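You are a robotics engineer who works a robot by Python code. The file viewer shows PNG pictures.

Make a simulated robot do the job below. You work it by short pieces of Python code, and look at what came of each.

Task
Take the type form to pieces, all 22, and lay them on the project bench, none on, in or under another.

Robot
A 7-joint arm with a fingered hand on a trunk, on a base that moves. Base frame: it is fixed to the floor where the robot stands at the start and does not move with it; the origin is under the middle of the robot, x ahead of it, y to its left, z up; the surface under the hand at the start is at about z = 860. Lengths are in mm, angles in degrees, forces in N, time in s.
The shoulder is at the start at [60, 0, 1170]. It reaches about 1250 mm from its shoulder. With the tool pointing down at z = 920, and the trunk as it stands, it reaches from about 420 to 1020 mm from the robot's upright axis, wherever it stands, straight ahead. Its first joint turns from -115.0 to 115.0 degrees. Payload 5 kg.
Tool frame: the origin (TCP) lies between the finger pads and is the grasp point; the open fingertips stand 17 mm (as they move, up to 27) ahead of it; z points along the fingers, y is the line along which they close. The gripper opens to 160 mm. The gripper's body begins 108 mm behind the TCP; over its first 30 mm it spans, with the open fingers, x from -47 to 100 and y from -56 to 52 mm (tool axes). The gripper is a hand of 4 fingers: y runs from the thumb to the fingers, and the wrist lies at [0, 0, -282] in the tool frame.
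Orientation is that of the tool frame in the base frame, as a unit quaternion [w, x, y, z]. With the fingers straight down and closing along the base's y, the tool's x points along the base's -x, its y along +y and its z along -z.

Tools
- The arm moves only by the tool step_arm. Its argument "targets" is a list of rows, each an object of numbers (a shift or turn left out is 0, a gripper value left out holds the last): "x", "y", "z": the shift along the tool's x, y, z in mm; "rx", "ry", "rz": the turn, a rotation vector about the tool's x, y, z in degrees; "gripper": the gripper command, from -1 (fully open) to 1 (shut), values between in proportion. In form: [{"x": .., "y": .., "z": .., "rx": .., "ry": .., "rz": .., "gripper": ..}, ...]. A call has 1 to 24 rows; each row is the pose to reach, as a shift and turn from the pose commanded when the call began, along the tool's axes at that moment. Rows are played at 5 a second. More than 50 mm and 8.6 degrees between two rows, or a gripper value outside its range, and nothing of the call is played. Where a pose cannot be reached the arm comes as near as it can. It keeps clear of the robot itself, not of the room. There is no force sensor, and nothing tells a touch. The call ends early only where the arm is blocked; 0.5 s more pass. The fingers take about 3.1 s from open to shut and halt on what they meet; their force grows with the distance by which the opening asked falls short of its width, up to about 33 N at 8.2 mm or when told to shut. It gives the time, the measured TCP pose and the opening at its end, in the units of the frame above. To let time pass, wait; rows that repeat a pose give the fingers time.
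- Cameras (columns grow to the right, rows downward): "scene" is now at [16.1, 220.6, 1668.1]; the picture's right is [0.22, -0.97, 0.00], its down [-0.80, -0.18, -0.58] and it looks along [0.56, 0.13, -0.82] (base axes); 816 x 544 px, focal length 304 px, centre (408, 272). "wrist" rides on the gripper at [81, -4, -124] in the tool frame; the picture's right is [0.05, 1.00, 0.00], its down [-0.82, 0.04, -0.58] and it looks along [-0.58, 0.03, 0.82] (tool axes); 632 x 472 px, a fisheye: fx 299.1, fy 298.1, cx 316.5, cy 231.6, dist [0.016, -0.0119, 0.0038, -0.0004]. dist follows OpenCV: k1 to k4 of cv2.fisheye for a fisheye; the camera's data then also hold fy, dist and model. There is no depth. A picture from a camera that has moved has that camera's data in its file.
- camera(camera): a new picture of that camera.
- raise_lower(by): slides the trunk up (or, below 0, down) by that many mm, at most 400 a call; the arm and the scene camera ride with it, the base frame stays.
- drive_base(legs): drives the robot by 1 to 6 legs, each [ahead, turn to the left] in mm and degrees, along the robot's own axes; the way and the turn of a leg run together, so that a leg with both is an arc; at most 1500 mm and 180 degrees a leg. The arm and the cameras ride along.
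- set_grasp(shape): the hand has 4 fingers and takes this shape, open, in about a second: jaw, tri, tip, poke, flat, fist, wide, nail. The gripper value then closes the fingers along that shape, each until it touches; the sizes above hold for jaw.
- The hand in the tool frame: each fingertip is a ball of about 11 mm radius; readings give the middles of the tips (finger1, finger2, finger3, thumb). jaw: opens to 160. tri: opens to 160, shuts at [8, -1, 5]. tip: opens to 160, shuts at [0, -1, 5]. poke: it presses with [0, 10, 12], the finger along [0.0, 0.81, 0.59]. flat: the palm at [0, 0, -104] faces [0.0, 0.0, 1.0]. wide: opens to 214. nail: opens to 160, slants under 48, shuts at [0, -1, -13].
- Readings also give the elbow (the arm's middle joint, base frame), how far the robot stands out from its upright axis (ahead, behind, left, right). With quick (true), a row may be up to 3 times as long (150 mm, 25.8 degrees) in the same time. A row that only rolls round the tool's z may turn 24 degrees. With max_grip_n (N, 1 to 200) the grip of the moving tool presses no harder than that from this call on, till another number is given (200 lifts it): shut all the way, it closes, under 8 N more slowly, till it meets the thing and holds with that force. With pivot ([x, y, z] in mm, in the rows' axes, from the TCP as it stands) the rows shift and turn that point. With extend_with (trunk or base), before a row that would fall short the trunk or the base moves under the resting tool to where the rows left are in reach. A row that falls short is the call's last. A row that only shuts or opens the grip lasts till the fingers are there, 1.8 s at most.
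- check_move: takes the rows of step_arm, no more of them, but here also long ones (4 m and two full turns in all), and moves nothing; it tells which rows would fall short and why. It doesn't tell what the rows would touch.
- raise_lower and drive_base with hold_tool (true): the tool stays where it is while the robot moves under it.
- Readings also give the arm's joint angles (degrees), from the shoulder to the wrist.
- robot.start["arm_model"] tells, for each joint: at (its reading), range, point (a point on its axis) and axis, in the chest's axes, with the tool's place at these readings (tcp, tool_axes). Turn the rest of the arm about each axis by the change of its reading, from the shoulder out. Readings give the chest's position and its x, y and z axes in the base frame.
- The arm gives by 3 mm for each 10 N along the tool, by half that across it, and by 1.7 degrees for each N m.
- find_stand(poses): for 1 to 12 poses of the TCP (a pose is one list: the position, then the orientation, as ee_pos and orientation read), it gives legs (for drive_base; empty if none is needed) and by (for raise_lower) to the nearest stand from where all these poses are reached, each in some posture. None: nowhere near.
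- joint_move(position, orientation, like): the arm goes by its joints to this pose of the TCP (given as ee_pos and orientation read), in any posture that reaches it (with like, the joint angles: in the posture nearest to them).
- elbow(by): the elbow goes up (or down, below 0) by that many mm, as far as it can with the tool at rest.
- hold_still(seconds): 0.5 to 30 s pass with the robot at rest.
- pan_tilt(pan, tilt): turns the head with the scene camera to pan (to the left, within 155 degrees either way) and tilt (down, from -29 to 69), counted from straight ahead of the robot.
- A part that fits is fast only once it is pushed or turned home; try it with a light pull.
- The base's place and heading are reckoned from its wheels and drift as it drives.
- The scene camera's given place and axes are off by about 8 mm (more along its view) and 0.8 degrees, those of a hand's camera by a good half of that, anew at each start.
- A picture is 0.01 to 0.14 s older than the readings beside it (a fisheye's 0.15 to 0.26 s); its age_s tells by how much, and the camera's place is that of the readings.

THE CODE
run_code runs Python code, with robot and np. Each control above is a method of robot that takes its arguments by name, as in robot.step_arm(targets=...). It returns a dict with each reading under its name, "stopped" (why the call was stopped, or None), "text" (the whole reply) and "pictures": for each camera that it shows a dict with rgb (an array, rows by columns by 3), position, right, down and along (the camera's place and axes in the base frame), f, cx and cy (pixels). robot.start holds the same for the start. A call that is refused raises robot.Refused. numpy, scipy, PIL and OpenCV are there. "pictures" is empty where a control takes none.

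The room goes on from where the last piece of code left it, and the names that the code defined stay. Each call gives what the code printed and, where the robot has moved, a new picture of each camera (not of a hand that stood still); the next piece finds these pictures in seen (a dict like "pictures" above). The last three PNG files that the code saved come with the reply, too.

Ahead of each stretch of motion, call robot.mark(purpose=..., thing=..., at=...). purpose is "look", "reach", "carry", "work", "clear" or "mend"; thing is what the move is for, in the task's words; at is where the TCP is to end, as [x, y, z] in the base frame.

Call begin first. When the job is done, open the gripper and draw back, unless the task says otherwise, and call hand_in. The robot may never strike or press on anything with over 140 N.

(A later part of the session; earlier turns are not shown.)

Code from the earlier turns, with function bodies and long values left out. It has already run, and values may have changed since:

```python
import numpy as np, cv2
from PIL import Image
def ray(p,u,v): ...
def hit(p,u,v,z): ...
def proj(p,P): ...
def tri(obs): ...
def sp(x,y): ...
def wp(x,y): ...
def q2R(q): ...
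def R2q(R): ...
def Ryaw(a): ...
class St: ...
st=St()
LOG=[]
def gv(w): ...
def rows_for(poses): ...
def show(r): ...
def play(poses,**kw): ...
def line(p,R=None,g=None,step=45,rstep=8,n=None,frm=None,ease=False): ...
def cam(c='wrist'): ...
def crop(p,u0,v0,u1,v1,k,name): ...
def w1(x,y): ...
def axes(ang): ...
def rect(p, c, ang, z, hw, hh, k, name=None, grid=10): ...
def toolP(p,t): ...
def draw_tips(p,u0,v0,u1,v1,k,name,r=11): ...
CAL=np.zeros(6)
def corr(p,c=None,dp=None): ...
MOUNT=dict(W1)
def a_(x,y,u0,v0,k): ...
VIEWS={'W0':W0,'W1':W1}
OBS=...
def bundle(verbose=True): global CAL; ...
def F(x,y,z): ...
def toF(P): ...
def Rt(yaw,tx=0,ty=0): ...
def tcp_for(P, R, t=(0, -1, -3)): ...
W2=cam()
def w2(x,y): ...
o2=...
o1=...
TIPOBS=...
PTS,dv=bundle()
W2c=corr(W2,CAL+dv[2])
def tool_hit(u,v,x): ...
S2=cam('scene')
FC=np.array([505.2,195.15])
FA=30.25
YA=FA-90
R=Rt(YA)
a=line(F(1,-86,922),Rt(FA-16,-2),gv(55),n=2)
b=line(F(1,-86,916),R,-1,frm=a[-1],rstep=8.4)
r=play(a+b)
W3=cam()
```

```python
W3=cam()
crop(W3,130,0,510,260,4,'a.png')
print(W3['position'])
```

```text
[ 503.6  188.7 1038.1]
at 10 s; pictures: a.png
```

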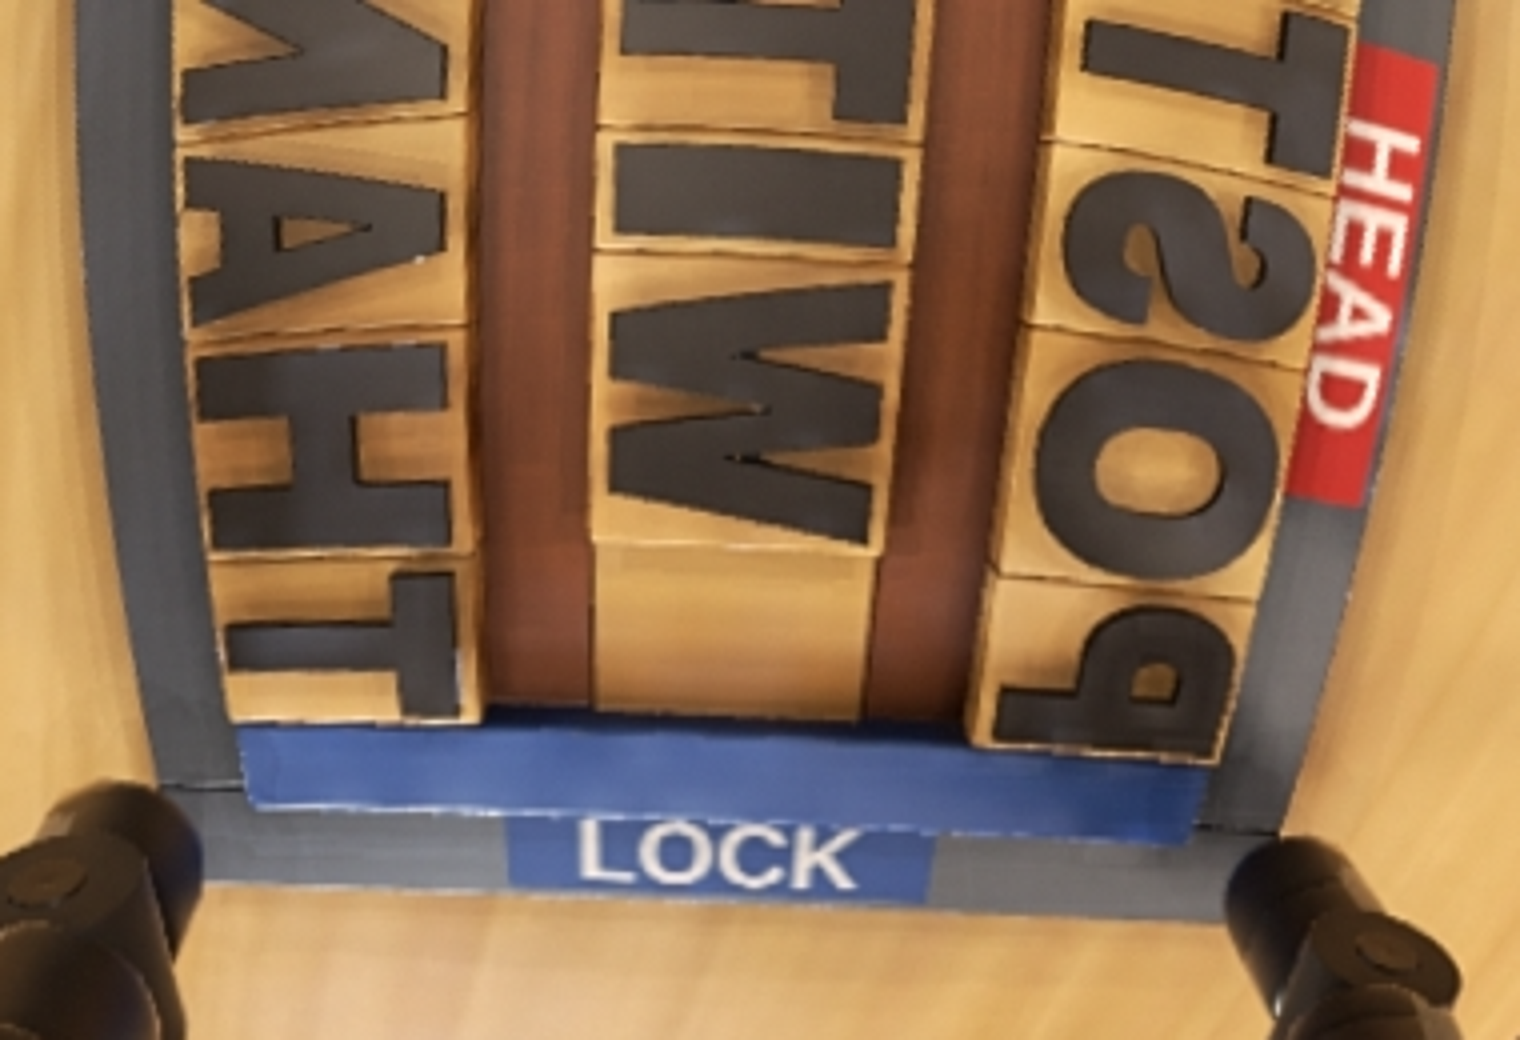

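```python
def w3(x,y): return a_(x,y,130,0,4)
VIEWS['W3']=W3
o3={'j_nr':(161,785),'j_fr':(1279,833),'T1':(231,721),'T2':(476,724),'L1':(251,807),'L3':(1190,843),'L4':(1205,768),'q3':(595,709),'q4':(861,719),'P1':(976,744),'lab1':(508,881),'lab3':(933,838),
'Tf1':(230,668),'Tf2':(226,626),'Tf3':(459,716),'Tf4':(455,574),'Pf1':(997,738),'Pf2':(1002,692),'Wf1':(609,487),'Hf1':(213,549),'Hf2':(197,359)}
o3.pop('lab3')
for k,v in o3.items(): OBS.append((k,'W3',*w3(*v)))
TIPOBS+=[([0,-92.5,4],*w3(133,850),-1),([0,90.5,6],*w3(1290,902),1)]
PTS,dv=bundle()
for n in ['L1','L3','L4','T1','T2','q3','q4','P1','j_nr','j_fr','S1','D2']: print(n,toF(PTS[n]).round(1))
for n,(a,b) in {'L':('L1','L3')}.items(): print(np.linalg.norm(PTS[a]-PTS[b]))
print(toF(st.p))
```

```text
CAL [ 4.05 -0.99 -6.35  0.33  0.35  0.08] sd [0.47 0.52 1.02 0.16 0.12 0.13] fat -0.29 rms 0.96
[[ 0.17 -0.35 -0.13  0.05  0.01  0.03]
 [ 0.97 -0.17  0.57  0.02  0.04  0.01]
 [-0.34  0.1  -0.17 -0.01 -0.01  0.03]
 [ 0.07  1.2   0.07 -0.06  0.01 -0.01]]
D1 [490.9 293.5 886.3] local 33.4 93.2 sd [0.9 0.9 1. ]
D2 [524.  314.8 886.4] local 72.7 95.3 sd [0.9 1.  1. ]
Hf1 [467.2 117.4 888.3] local -74.4 -48.0 sd [0.6 0.6 1. ]
Hf2 [452.9 141.3 888.3] local -75.0 -20.2 sd [0.6 0.6 1. ]
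L1 [487.4  78.7 885.5] local -76.0 -91.7 sd [0.6 0.6 1.1]
L3 [617.1 154.6 885.5] local 74.2 -90.0 sd [0.8 0.6 1.1]
L4 [609.  166.9 885.8] local 73.3 -75.3 sd [0.8 0.6 1.1]
P1 [576.  148.5 886.1] local 35.5 -75.0 sd [0.7 0.6 1. ]
Pf1 [576.7 151.7 888.1] local 37.7 -72.5 sd [0.7 0.6 1. ]
Pf2 [572.6 158.1 888.3] local 37.4 -64.9 sd [0.7 0.6 1. ]
S1 [393.4 237.9 886.3] local -78.8 93.2 sd [0.8 0.8 1. ]
S2 [426.9 259.1 886.2] local -39.2 95.0 sd [0.8 0.8 1. ]
T1 [479.1  91.8 886.1] local -76.8 -76.2 sd [0.6 0.6 1. ]
T2 [512.9 112.  886.5] local -37.3 -75.4 sd [0.6 0.6 1. ]
Tf1 [476.4 101.4 888.3] local -74.4 -66.5 sd [0.6 0.6 1. ]
Tf2 [472.7 107.5 888.3] local -74.5 -59.4 sd [0.6 0.6 1. ]
Tf3 [509.8 112.6 888.3] local -39.8 -73.4 sd [0.6 0.6 1. ]
Tf4 [498.9 131.6 888.3] local -39.8 -51.4 sd [0.6 0.6 1. ]
Wf1 [511.2 152.6 888.1] local -18.7 -39.3 sd [0.6 0.6 1. ]
ch_fl [531.3 341.  877.8] local 92.1 114.5 sd [1.  1.  1.1]
ch_fr [644.  146.8 877.9] local 93.8 -110.2 sd [1.  0.7 1.1]
ch_nl [366.8 244.9 877.8] local -98.4 112.4 sd [0.9 0.9 1. ]
ch_nr [479.6  51.4 877.9] local -96.3 -111.6 sd [0.7 0.7 1.1]
j_fl [539.8 323.6 878. ] local 90.9 95.1 sd [1.  1.1 1.1]
j_fr [634.  164.  877.9] local 93.6 -90.2 sd [0.9 0.6 1.1]
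j_nl [376.7 228.5 877.9] local -98.0 93.3 sd [0.8 0.8 1. ]
j_nr [470.2  68.5 877.9] local -96.0 -92.0 sd [0.6 0.7 1.1]
lab1 [531.1  83.8 877.9] local -35.6 -108.9 sd [0.6 0.6 1.1]
lab2 [524.   96.4 877.9] local -35.4 -94.5 sd [0.6 0.6 1.1]
lab3 [584.5 131.1 877.9] local 34.3 -94.2 sd [0.8 0.6 1.1]
q1 [441.6 265.8 880.9] local -23.0 93.5 sd [0.8 0.9 1.1]
q2 [476.1 286.4 881.1] local 17.0 94.3 sd [0.9 0.9 1.1]
q3 [527.  120.8 881.1] local -20.8 -74.8 sd [0.6 0.6 1.1]
q4 [561.1 140.8 881. ] local 18.8 -74.3 sd [0.6 0.6 1.1]
L1 [-74.  -91.6 885.5]
L3 [ 76.2 -91.4 885.5]
L4 [ 75.4 -76.7 885.8]
T1 [-74.7 -76.1 886.1]
T2 [-35.2 -75.7 886.5]
q3 [-18.7 -75.2 881.1]
q4 [ 20.9 -75.1 881. ]
P1 [ 37.6 -76.  886.1]
j_nr [-94.  -91.8 877.9]
j_fr [ 95.6 -91.8 877.9]
S1 [-75.   93.2 886.3]
D2 [ 76.5  93.9 886.4]
150.1891128815113
[  1. -86. 916.]
at 10 s; pictures: none, as the robot has not moved
```

```python
FC=np.array([505.4,196.0])
st.p=st.p+np.array([-0.7,-1.0,-1.5])
R=Rt(YA)
p=F(1.3,-86.2,894.3)
robot.mark(purpose='reach',thing='lock bar of the type form',at=p.tolist())
r=play(line(p+[0,0,6],R,-1,n=1)+[(p,R,-1),(p,R,gv(138)),(p,R,gv(138))],max_grip_n=25);print(r['fingertips'])
W=cam();crop(W,100,60,540,300,3.4,'a.png')
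```

```text
t 11.8 pos [549.5, 123.3, 894.7] err [-0.4  1.1  0.4] rot err [0.06 0.1  0.16] open 147.7 stop None
[[29.7, 116.2, -8.7], [0.6, 83.4, 6.9], [-30.3, 117.3, -9.2], [0.1, -84.6, 5.3]]
at 12 s; pictures: scene, wrist, a.png
```

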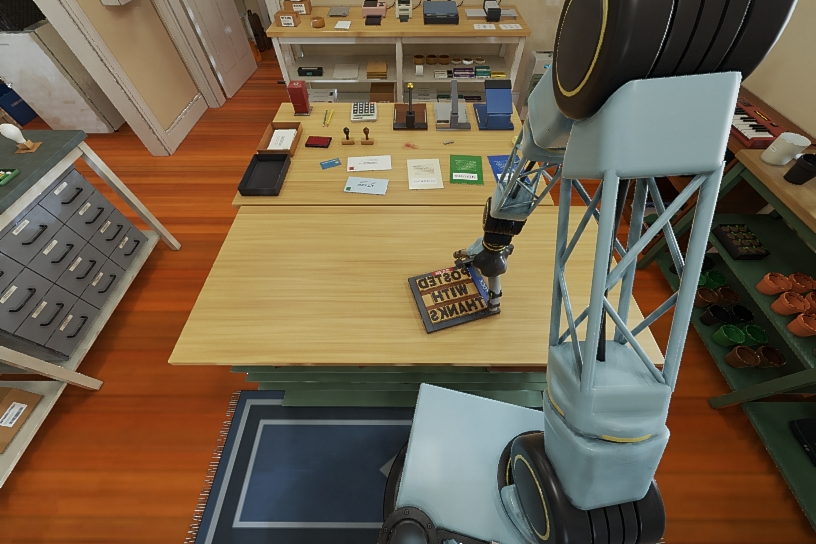

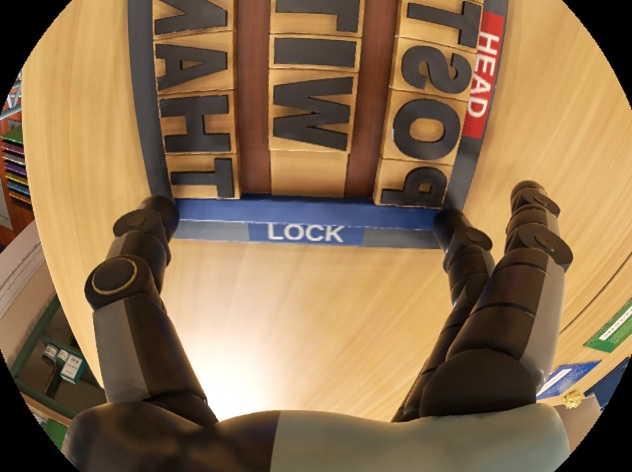

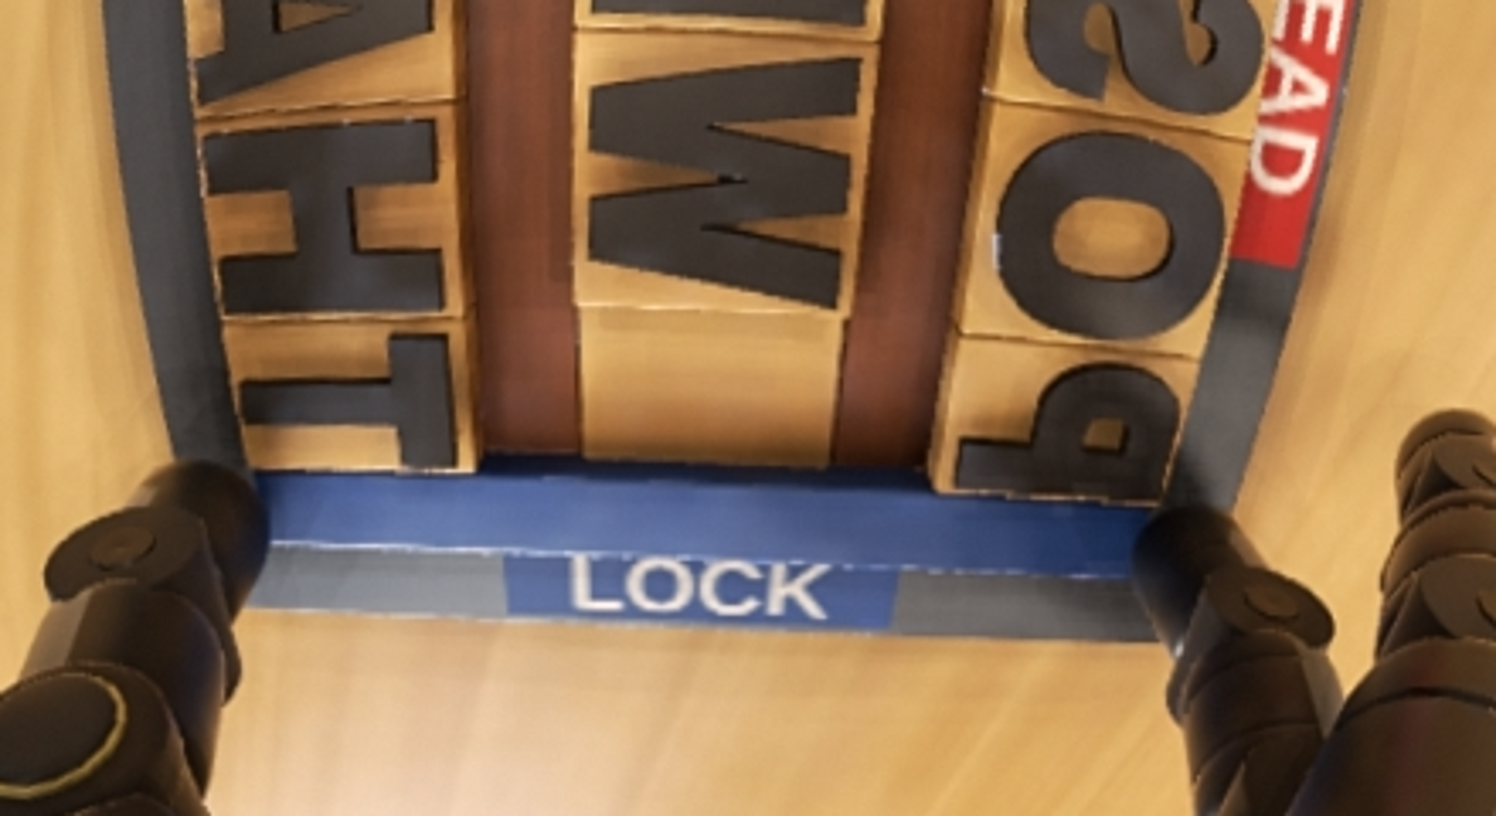

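```python
robot.mark(purpose='work',thing='lock bar of the type form',at=(p+[0,0,14]).tolist())
r=play([(p+[0,0,dz],R,st.g) for dz in (2,5,9,14)]);print(r['fingertips'])
W=cam();crop(W,100,60,540,300,3.4,'a.png')
```

```text
t 13.1 pos [550.1, 123.1, 909.0] err [0.2 0.9 0.7] rot err [0.06 0.1  0.16] open 136.3 stop None
[[30.3, 120.3, -10.8], [-0.3, 73.1, 9.2], [-30.4, 121.2, -12.1], [0.8, -78.2, 5.5]]
at 13 s; pictures: scene, wrist, a.png
```

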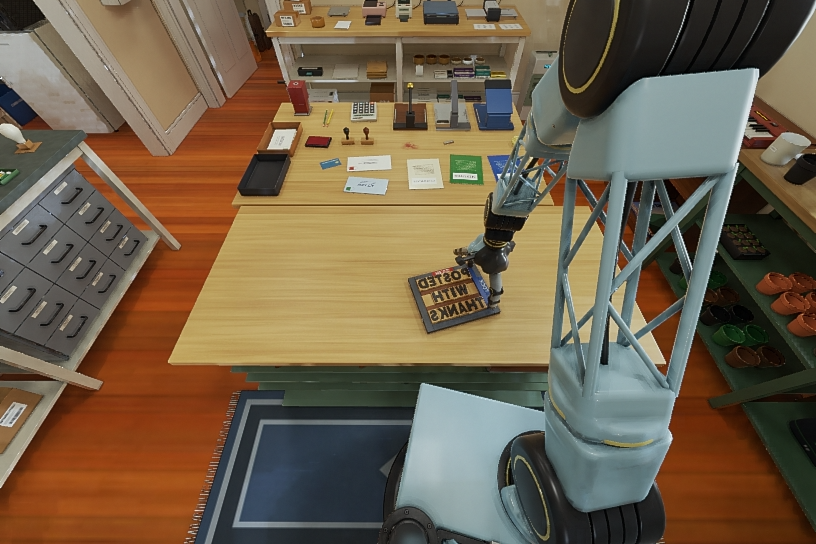

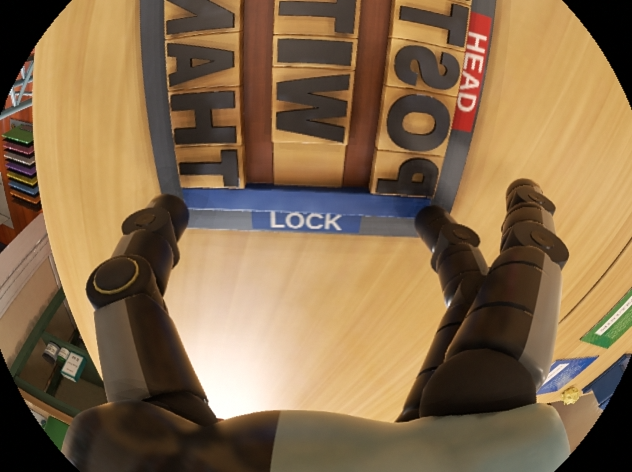

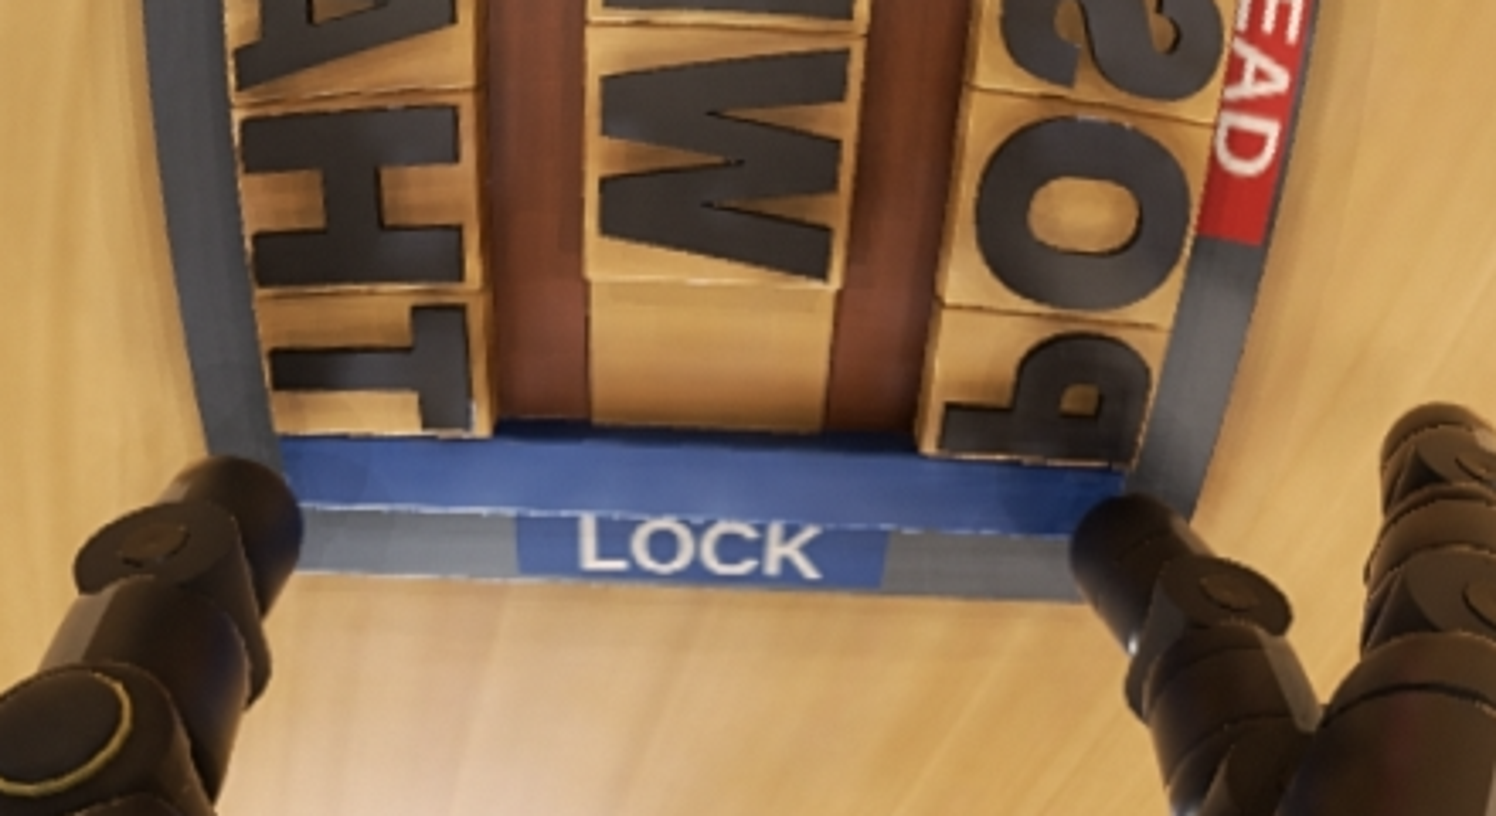

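```python
W4=W
def overlay(p,name,u0,v0,u1,v1,k,P):
    im=np.array(Image.fromarray(p['rgb'][v0:v1,u0:u1]).resize((int((u1-u0)*k),int((v1-v0)*k)),Image.BICUBIC))
    for X in P:
        uv=proj(p,X);cv2.circle(im,(int((uv[0]+.5-u0)*k),int((uv[1]+.5-v0)*k)),3,(0,255,0),-1)
    Image.fromarray(im).save(name)
overlay(corr(W4),'a.png',130,60,510,260,4,PTS.values())
print(LOG[-2]['text']);print(LOG[-1]['text'])
```

```text
t: 11.8
ee_pos: [549.5, 123.3, 894.7]
orientation: [-0.001, 0.497, 0.868, 0.0]
opening: 147.7
shape: nail
fingertips: [[29.7, 116.2, -8.7], [0.6, 83.4, 6.9], [-30.3, 117.3, -9.2], [0.1, -84.6, 5.3]]
joint angles: [-21.5, 30.4, -8.6, 127.2, 11.3, 23.1, -26.6]
elbow: [334.0, 99.8, 1581.8]
joints allow a turn about the tool's z of: [250.0, -220.0]
trunk travel left (down, up): [-525.0, 465.0]
robot x, y, heading: [-0.6, 0.7, -0.3]
stands out: [686.0, 310.0, 350.0, 350.0]
chest position: [-0.1, 0.1, 1175.4]
chest axes: [[1.0, 0.0, 0.0001], [0.0, 1.0, 0.0001], [-0.0001, -0.0001, 1.0]]
head pan, tilt: [12.8, 54.9]
t: 13.1
ee_pos: [550.1, 123.1, 909.0]
orientation: [-0.001, 0.497, 0.868, 0.0]
opening: 136.3
shape: nail
fingertips: [[30.3, 120.3, -10.8], [-0.3, 73.1, 9.2], [-30.4, 121.2, -12.1], [0.8, -78.2, 5.5]]
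joint angles: [-22.0, 29.0, -9.1, 127.2, 10.8, 24.6, -26.1]
elbow: [320.6, 95.9, 1585.7]
joints allow a turn about the tool's z of: [250.0, -220.0]
trunk travel left (down, up): [-525.0, 465.0]
robot x, y, heading: [-0.6, 0.7, -0.3]
stands out: [688.0, 310.0, 350.0, 350.0]
chest position: [-0.0, 0.2, 1175.3]
chest axes: [[1.0, 0.0, -0.0001], [0.0, 1.0, 0.0001], [0.0001, -0.0001, 1.0]]
head pan, tilt: [12.8, 54.9]
at 13 s; pictures: a.png
```

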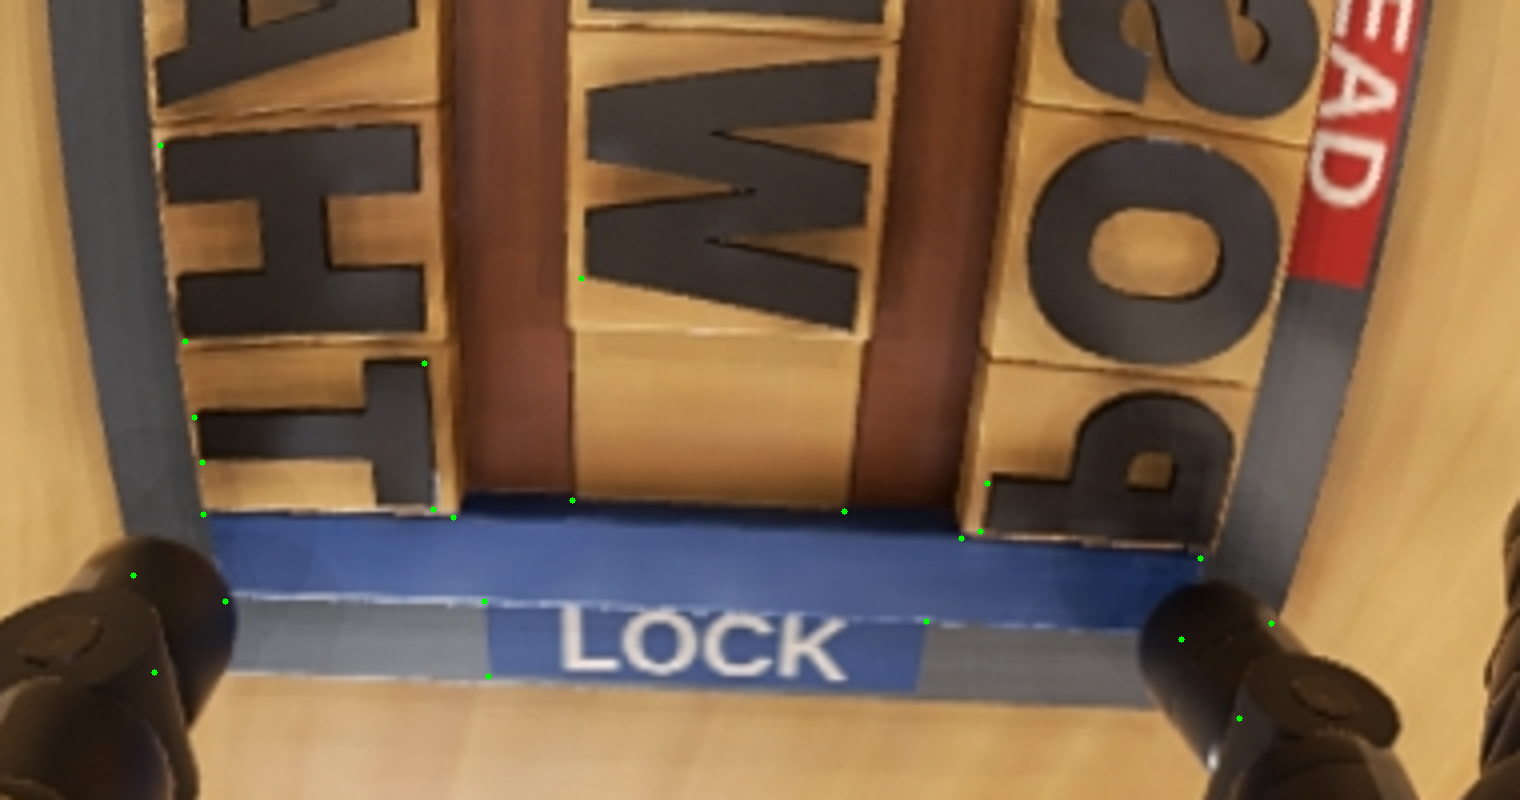

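```python
p=F(0.8,-85.6,891.5)
robot.mark(purpose='mend',thing='lock bar of the type form',at=p.tolist())
r=play([(st.p,R,-1),(p+[0,0,8],R,-1),(p+[0,0,2],R,-1),(p,R,-1)],max_grip_n=200);print(r['fingertips'])
Wa=cam();crop(Wa,100,120,540,300,3.4,'a.png')
r=play([(p,R,1),(p,R,1),(p,R,1)]);print(r['fingertips'])
Wb=cam();crop(Wb,100,120,540,300,3.4,'b.png')
```

```text
t 14.8 pos [549.6, 122.4, 891.9] err [ 0.4 -0.1  0.4] rot err [0.06 0.1  0.  ] open 159.8 stop None
[[30.5, 123.0, -13.0], [-0.7, 90.3, 6.6], [-29.9, 124.7, -14.9], [-0.2, -93.7, 3.9]]
t 15.9 pos [549.0, 122.2, 892.9] err [-0.2 -0.3  1.4] rot err [-0.04  0.16  0.16] open 146.2 stop None
[[30.2, 117.7, -8.7], [0.6, 82.7, 6.8], [-30.0, 119.7, -10.6], [0.9, -85.1, 5.3]]
at 16 s; pictures: scene, wrist, a.png, b.png
```

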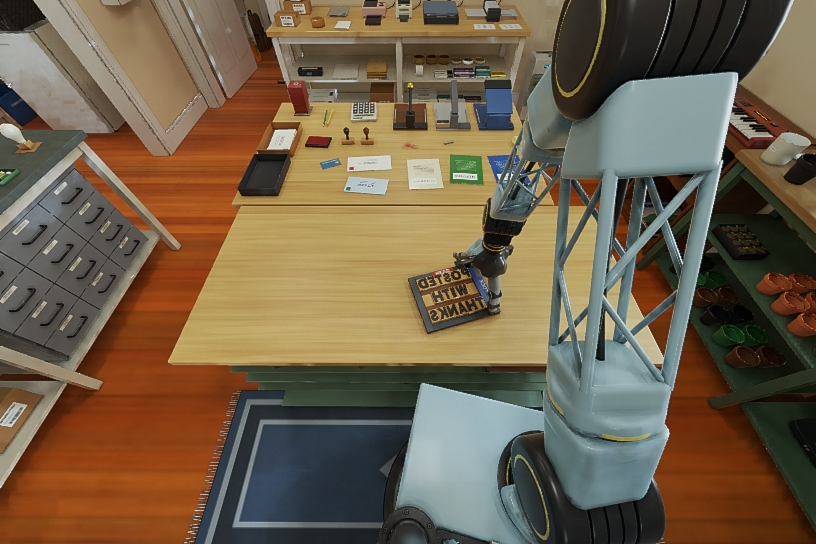

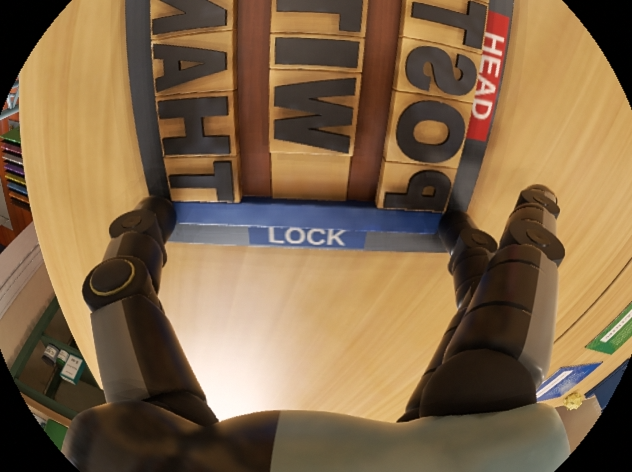

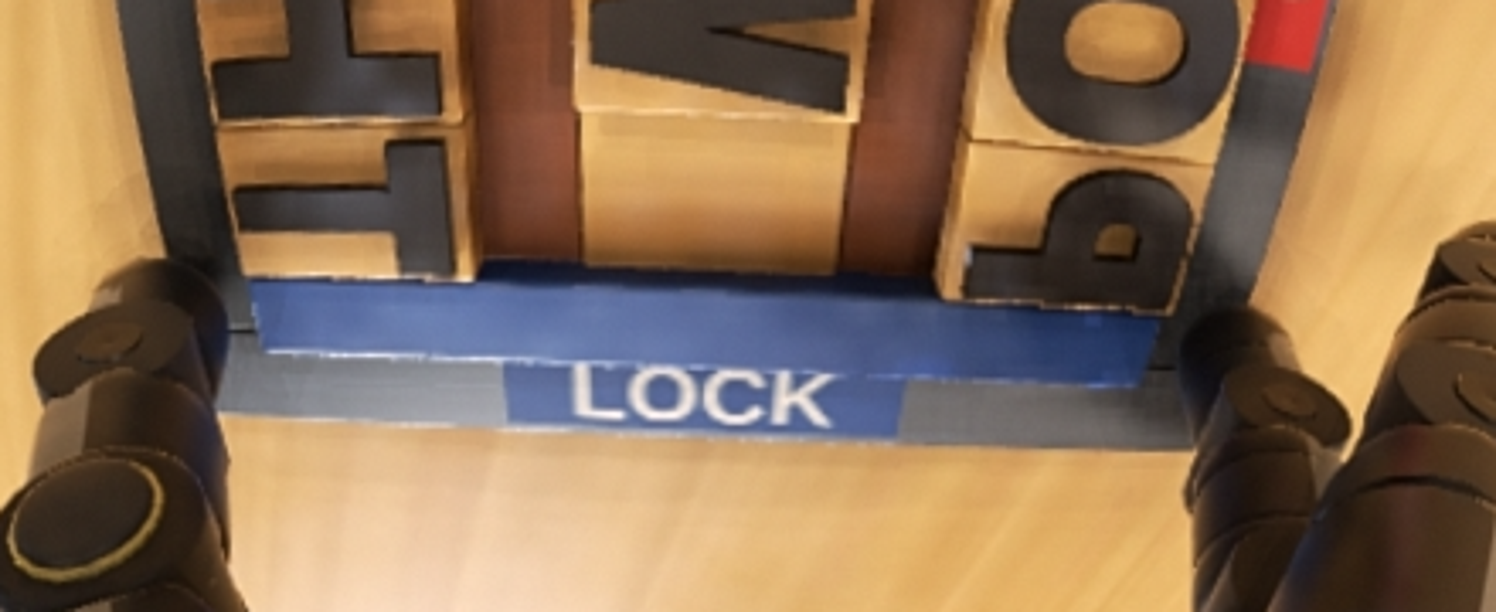

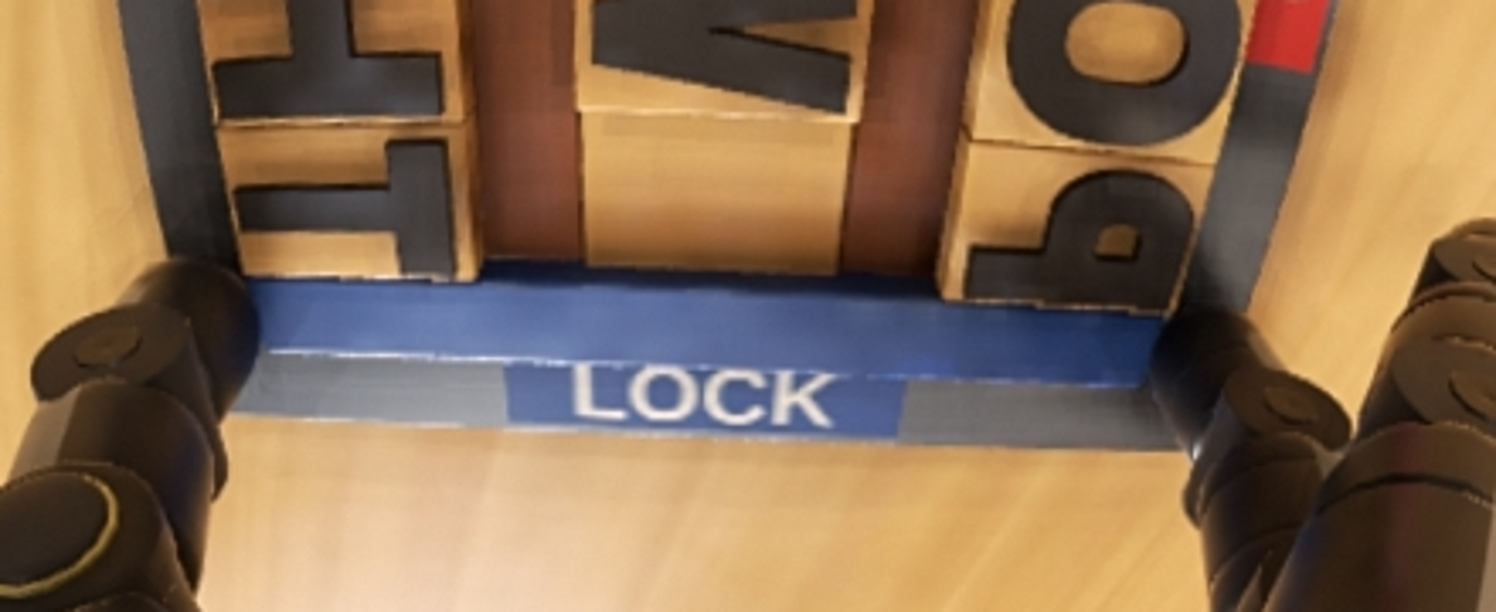

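```python
robot.mark(purpose='work',thing='lock bar of the type form',at=(p+[0,0,30]).tolist())
r=play([(p+[0,0,dz],R,gv(130)) for dz in (1.5,3,4.5)]);print(r['fingertips'])
Wc=cam();crop(Wc,100,120,540,300,3.4,'a.png')
```

```text
t 17.0 pos [550.8, 123.9, 900.6] err [1.6 1.4 4.6] rot err [ 0.24 -0.27 -0.09] open 125.2 stop None
[[30.4, 97.6, 3.2], [0.6, 67.0, 9.4], [-30.8, 96.8, 2.2], [-0.2, -69.3, 6.6]]
at 17 s; pictures: scene, wrist, a.png
```

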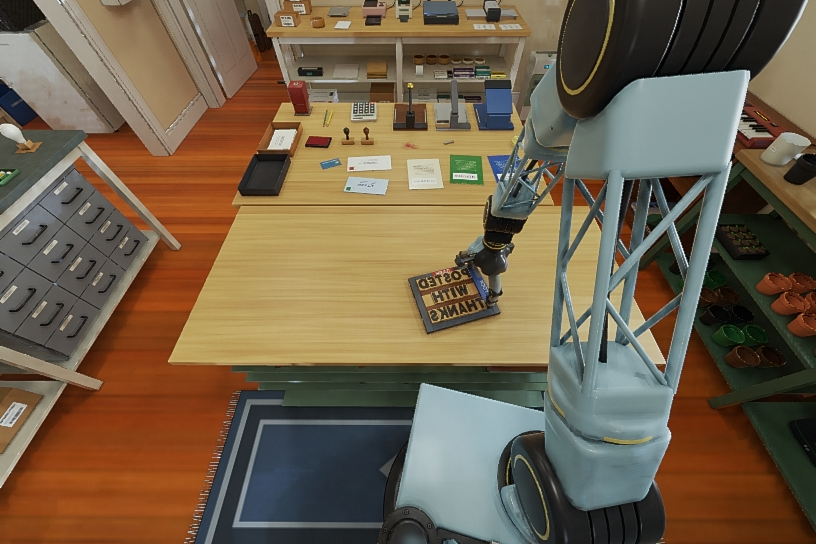

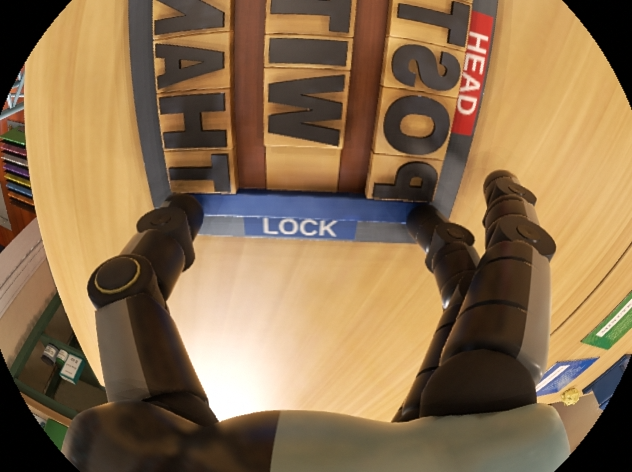

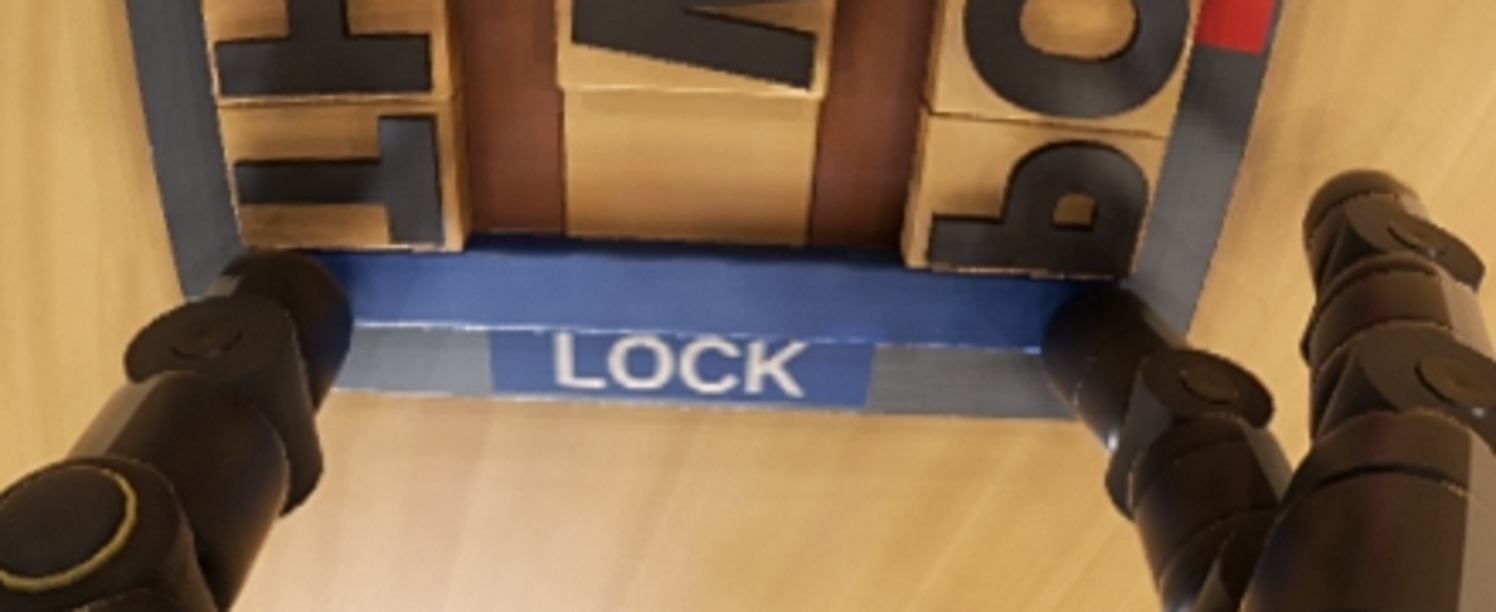

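```python
R=Rt(YA,-0.65)
p=F(0.8,-85.6,887.5)
robot.mark(purpose='mend',thing='lock bar of the type form',at=p.tolist())
r=play([(p+[0,0,16],R,gv(145)),(p+[0,0,17],R,-1),(p+[0,0,17],R,-1),(p+[0,0,14],R,-1),(p+[0,0,7],R,-1),(p+[0,0,2],R,-1),(p,R,-1)]);print(r['fingertips'])
Wa=cam();crop(Wa,100,120,540,300,3.4,'a.png')
```

```text
t 19.7 pos [548.5, 124.6, 891.2] err [-0.7  2.1  3.7] rot err [-0.29  0.41  0.  ] open 159.6 stop None
[[29.9, 123.7, -14.9], [0.2, 90.3, 6.1], [-29.1, 123.5, -14.8], [0.4, -92.4, 4.6]]
at 20 s; pictures: scene, wrist, a.png
```

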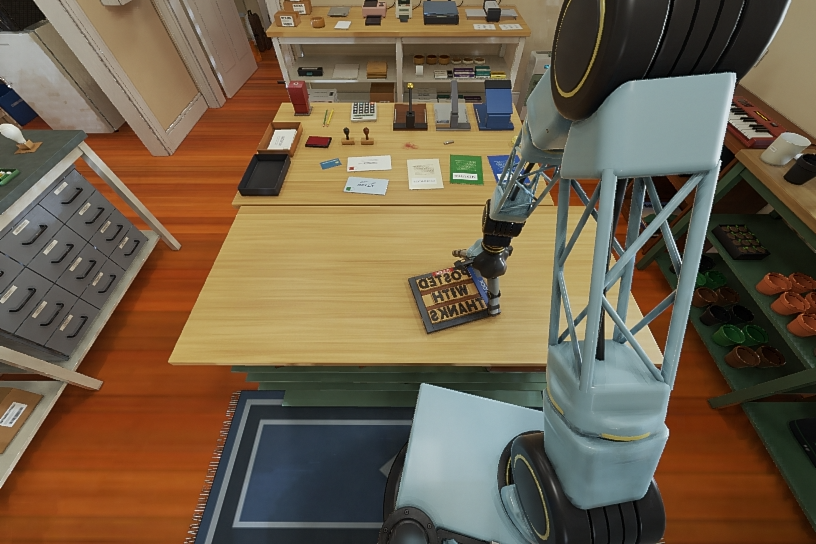

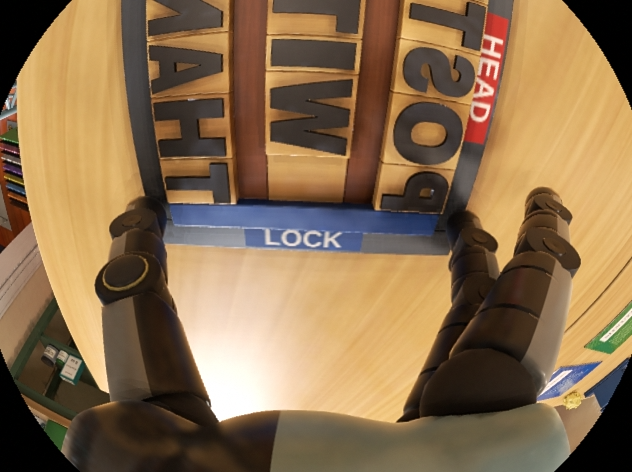

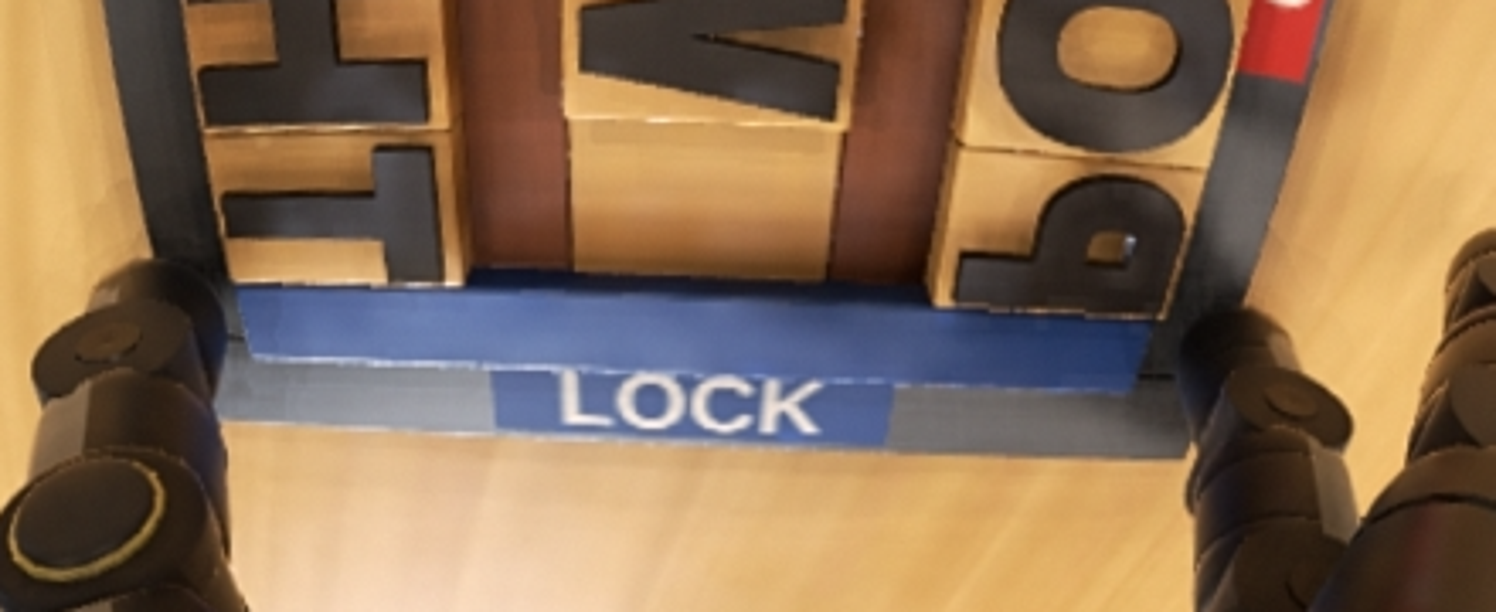

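```python
p=F(0.0,-86.0,888.0)
r=play([(p,R,1)]*4);print(r['fingertips'])
Wb=cam();crop(Wb,100,120,540,300,3.4,'a.png')
robot.mark(purpose='work',thing='lock bar of the type form',at=(p+[0,0,30]).tolist())
r=play([(p+[0,0,dz],R,1) for dz in (1.5,3)]);print(r['fingertips'])
Wc=cam();crop(Wc,100,120,540,300,3.4,'b.png')
```

```text
t 21.0 pos [549.2, 123.0, 891.0] err [0.5 1.3 3. ] rot err [-0.26 -0.01 -0.1 ] open 143.9 stop None
[[29.8, 120.6, -12.5], [0.2, 82.4, 5.6], [-29.7, 120.2, -11.2], [-0.2, -86.6, 3.4]]
t 21.9 pos [551.0, 122.4, 902.8] err [ 2.3  0.7 11.8] rot err [-0.02 -0.28 -0.1 ] open 138.7 stop None
[[29.6, 100.1, 3.4], [0.2, 67.3, 9.7], [-30.9, 100.8, 2.5], [0.1, -73.4, 6.7]]
at 22 s; pictures: scene, wrist, a.png, b.png
```

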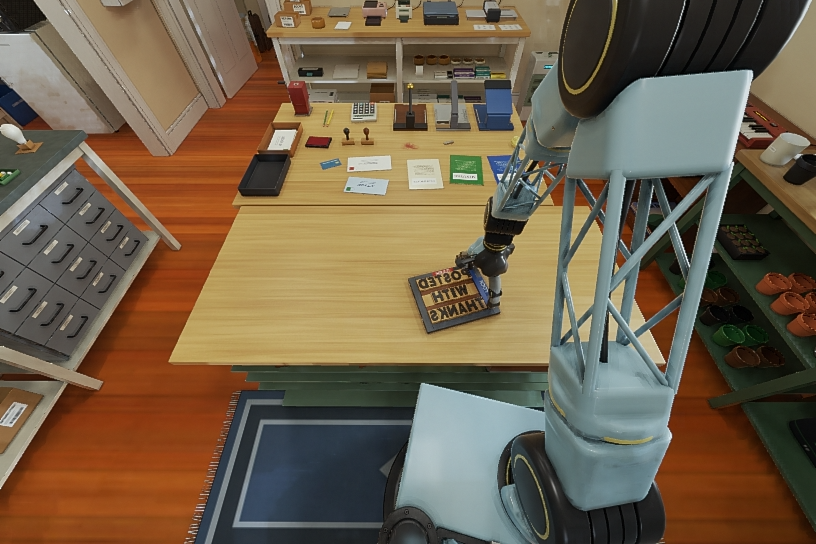

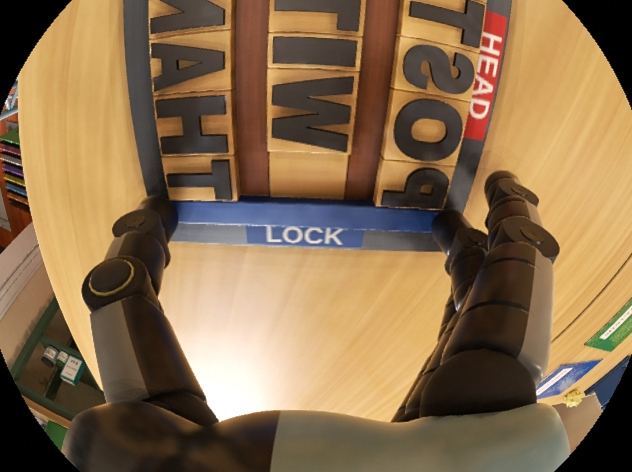

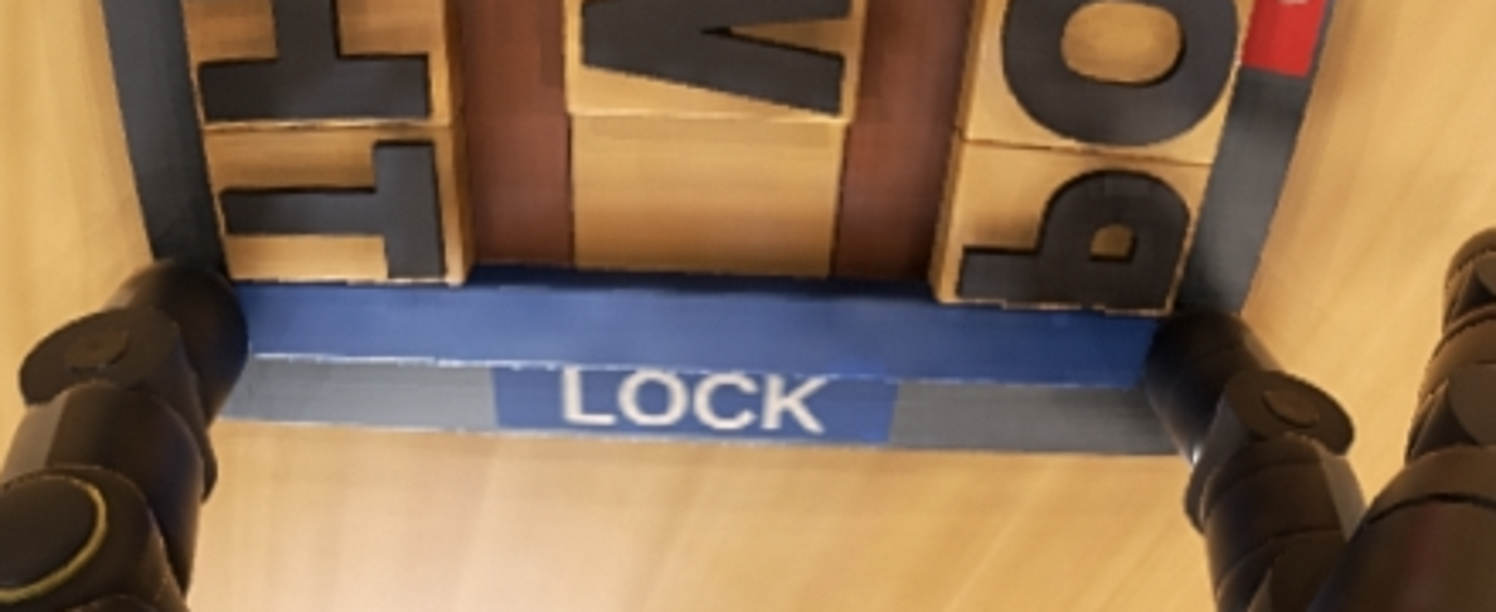

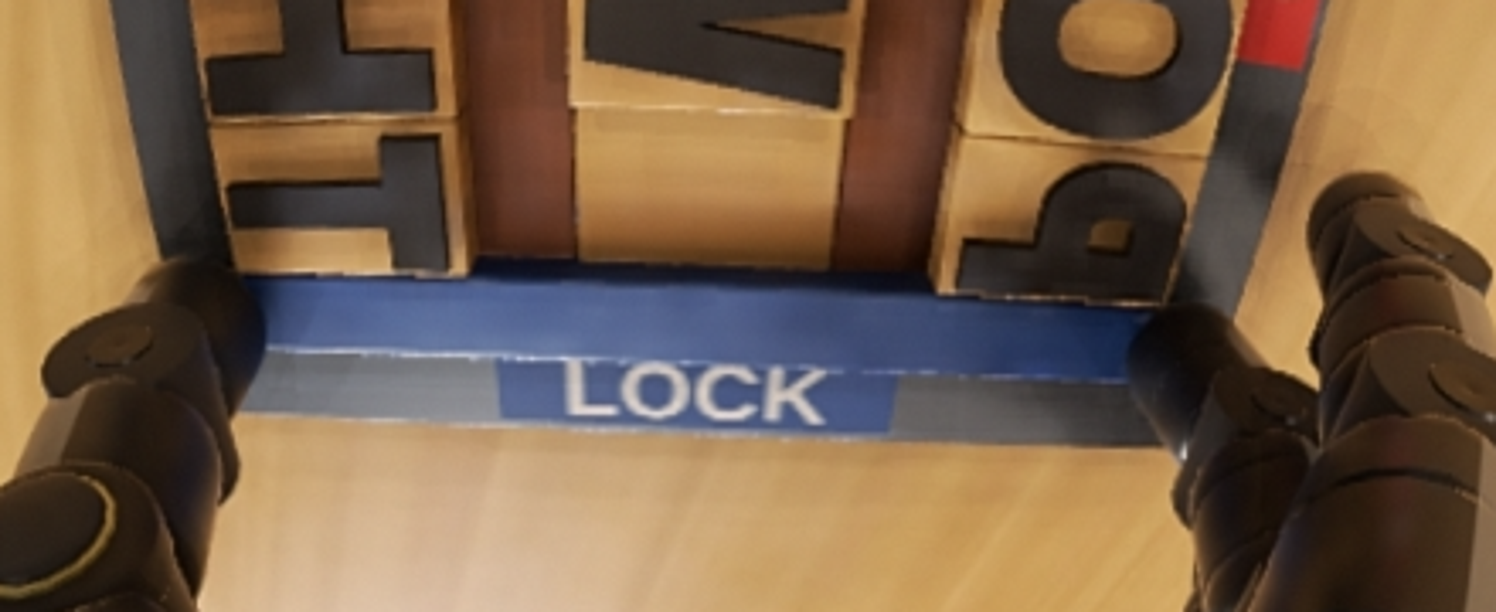

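```python
p=F(0.3,-86.0,890.0)
robot.mark(purpose='mend',thing='lock bar of the type form',at=p.tolist())
r=play([(p+[0,0,15],R,gv(145)),(p+[0,0,17],R,-1),(p+[0,0,17],R,-1)],max_grip_n=9);print(r['fingertips'])
Wa=cam();crop(Wa,100,120,540,300,3.4,'a.png')
```

```text
t 23.1 pos [549.8, 122.8, 906.6] err [ 0.8  0.9 -0.4] rot err [-0.1   0.03  0.  ] open 159.2 stop None
[[30.6, 119.6, -9.7], [-0.2, 89.5, 6.9], [-30.4, 118.7, -9.2], [0.0, -90.1, 4.8]]
at 23 s; pictures: scene, wrist, a.png
```

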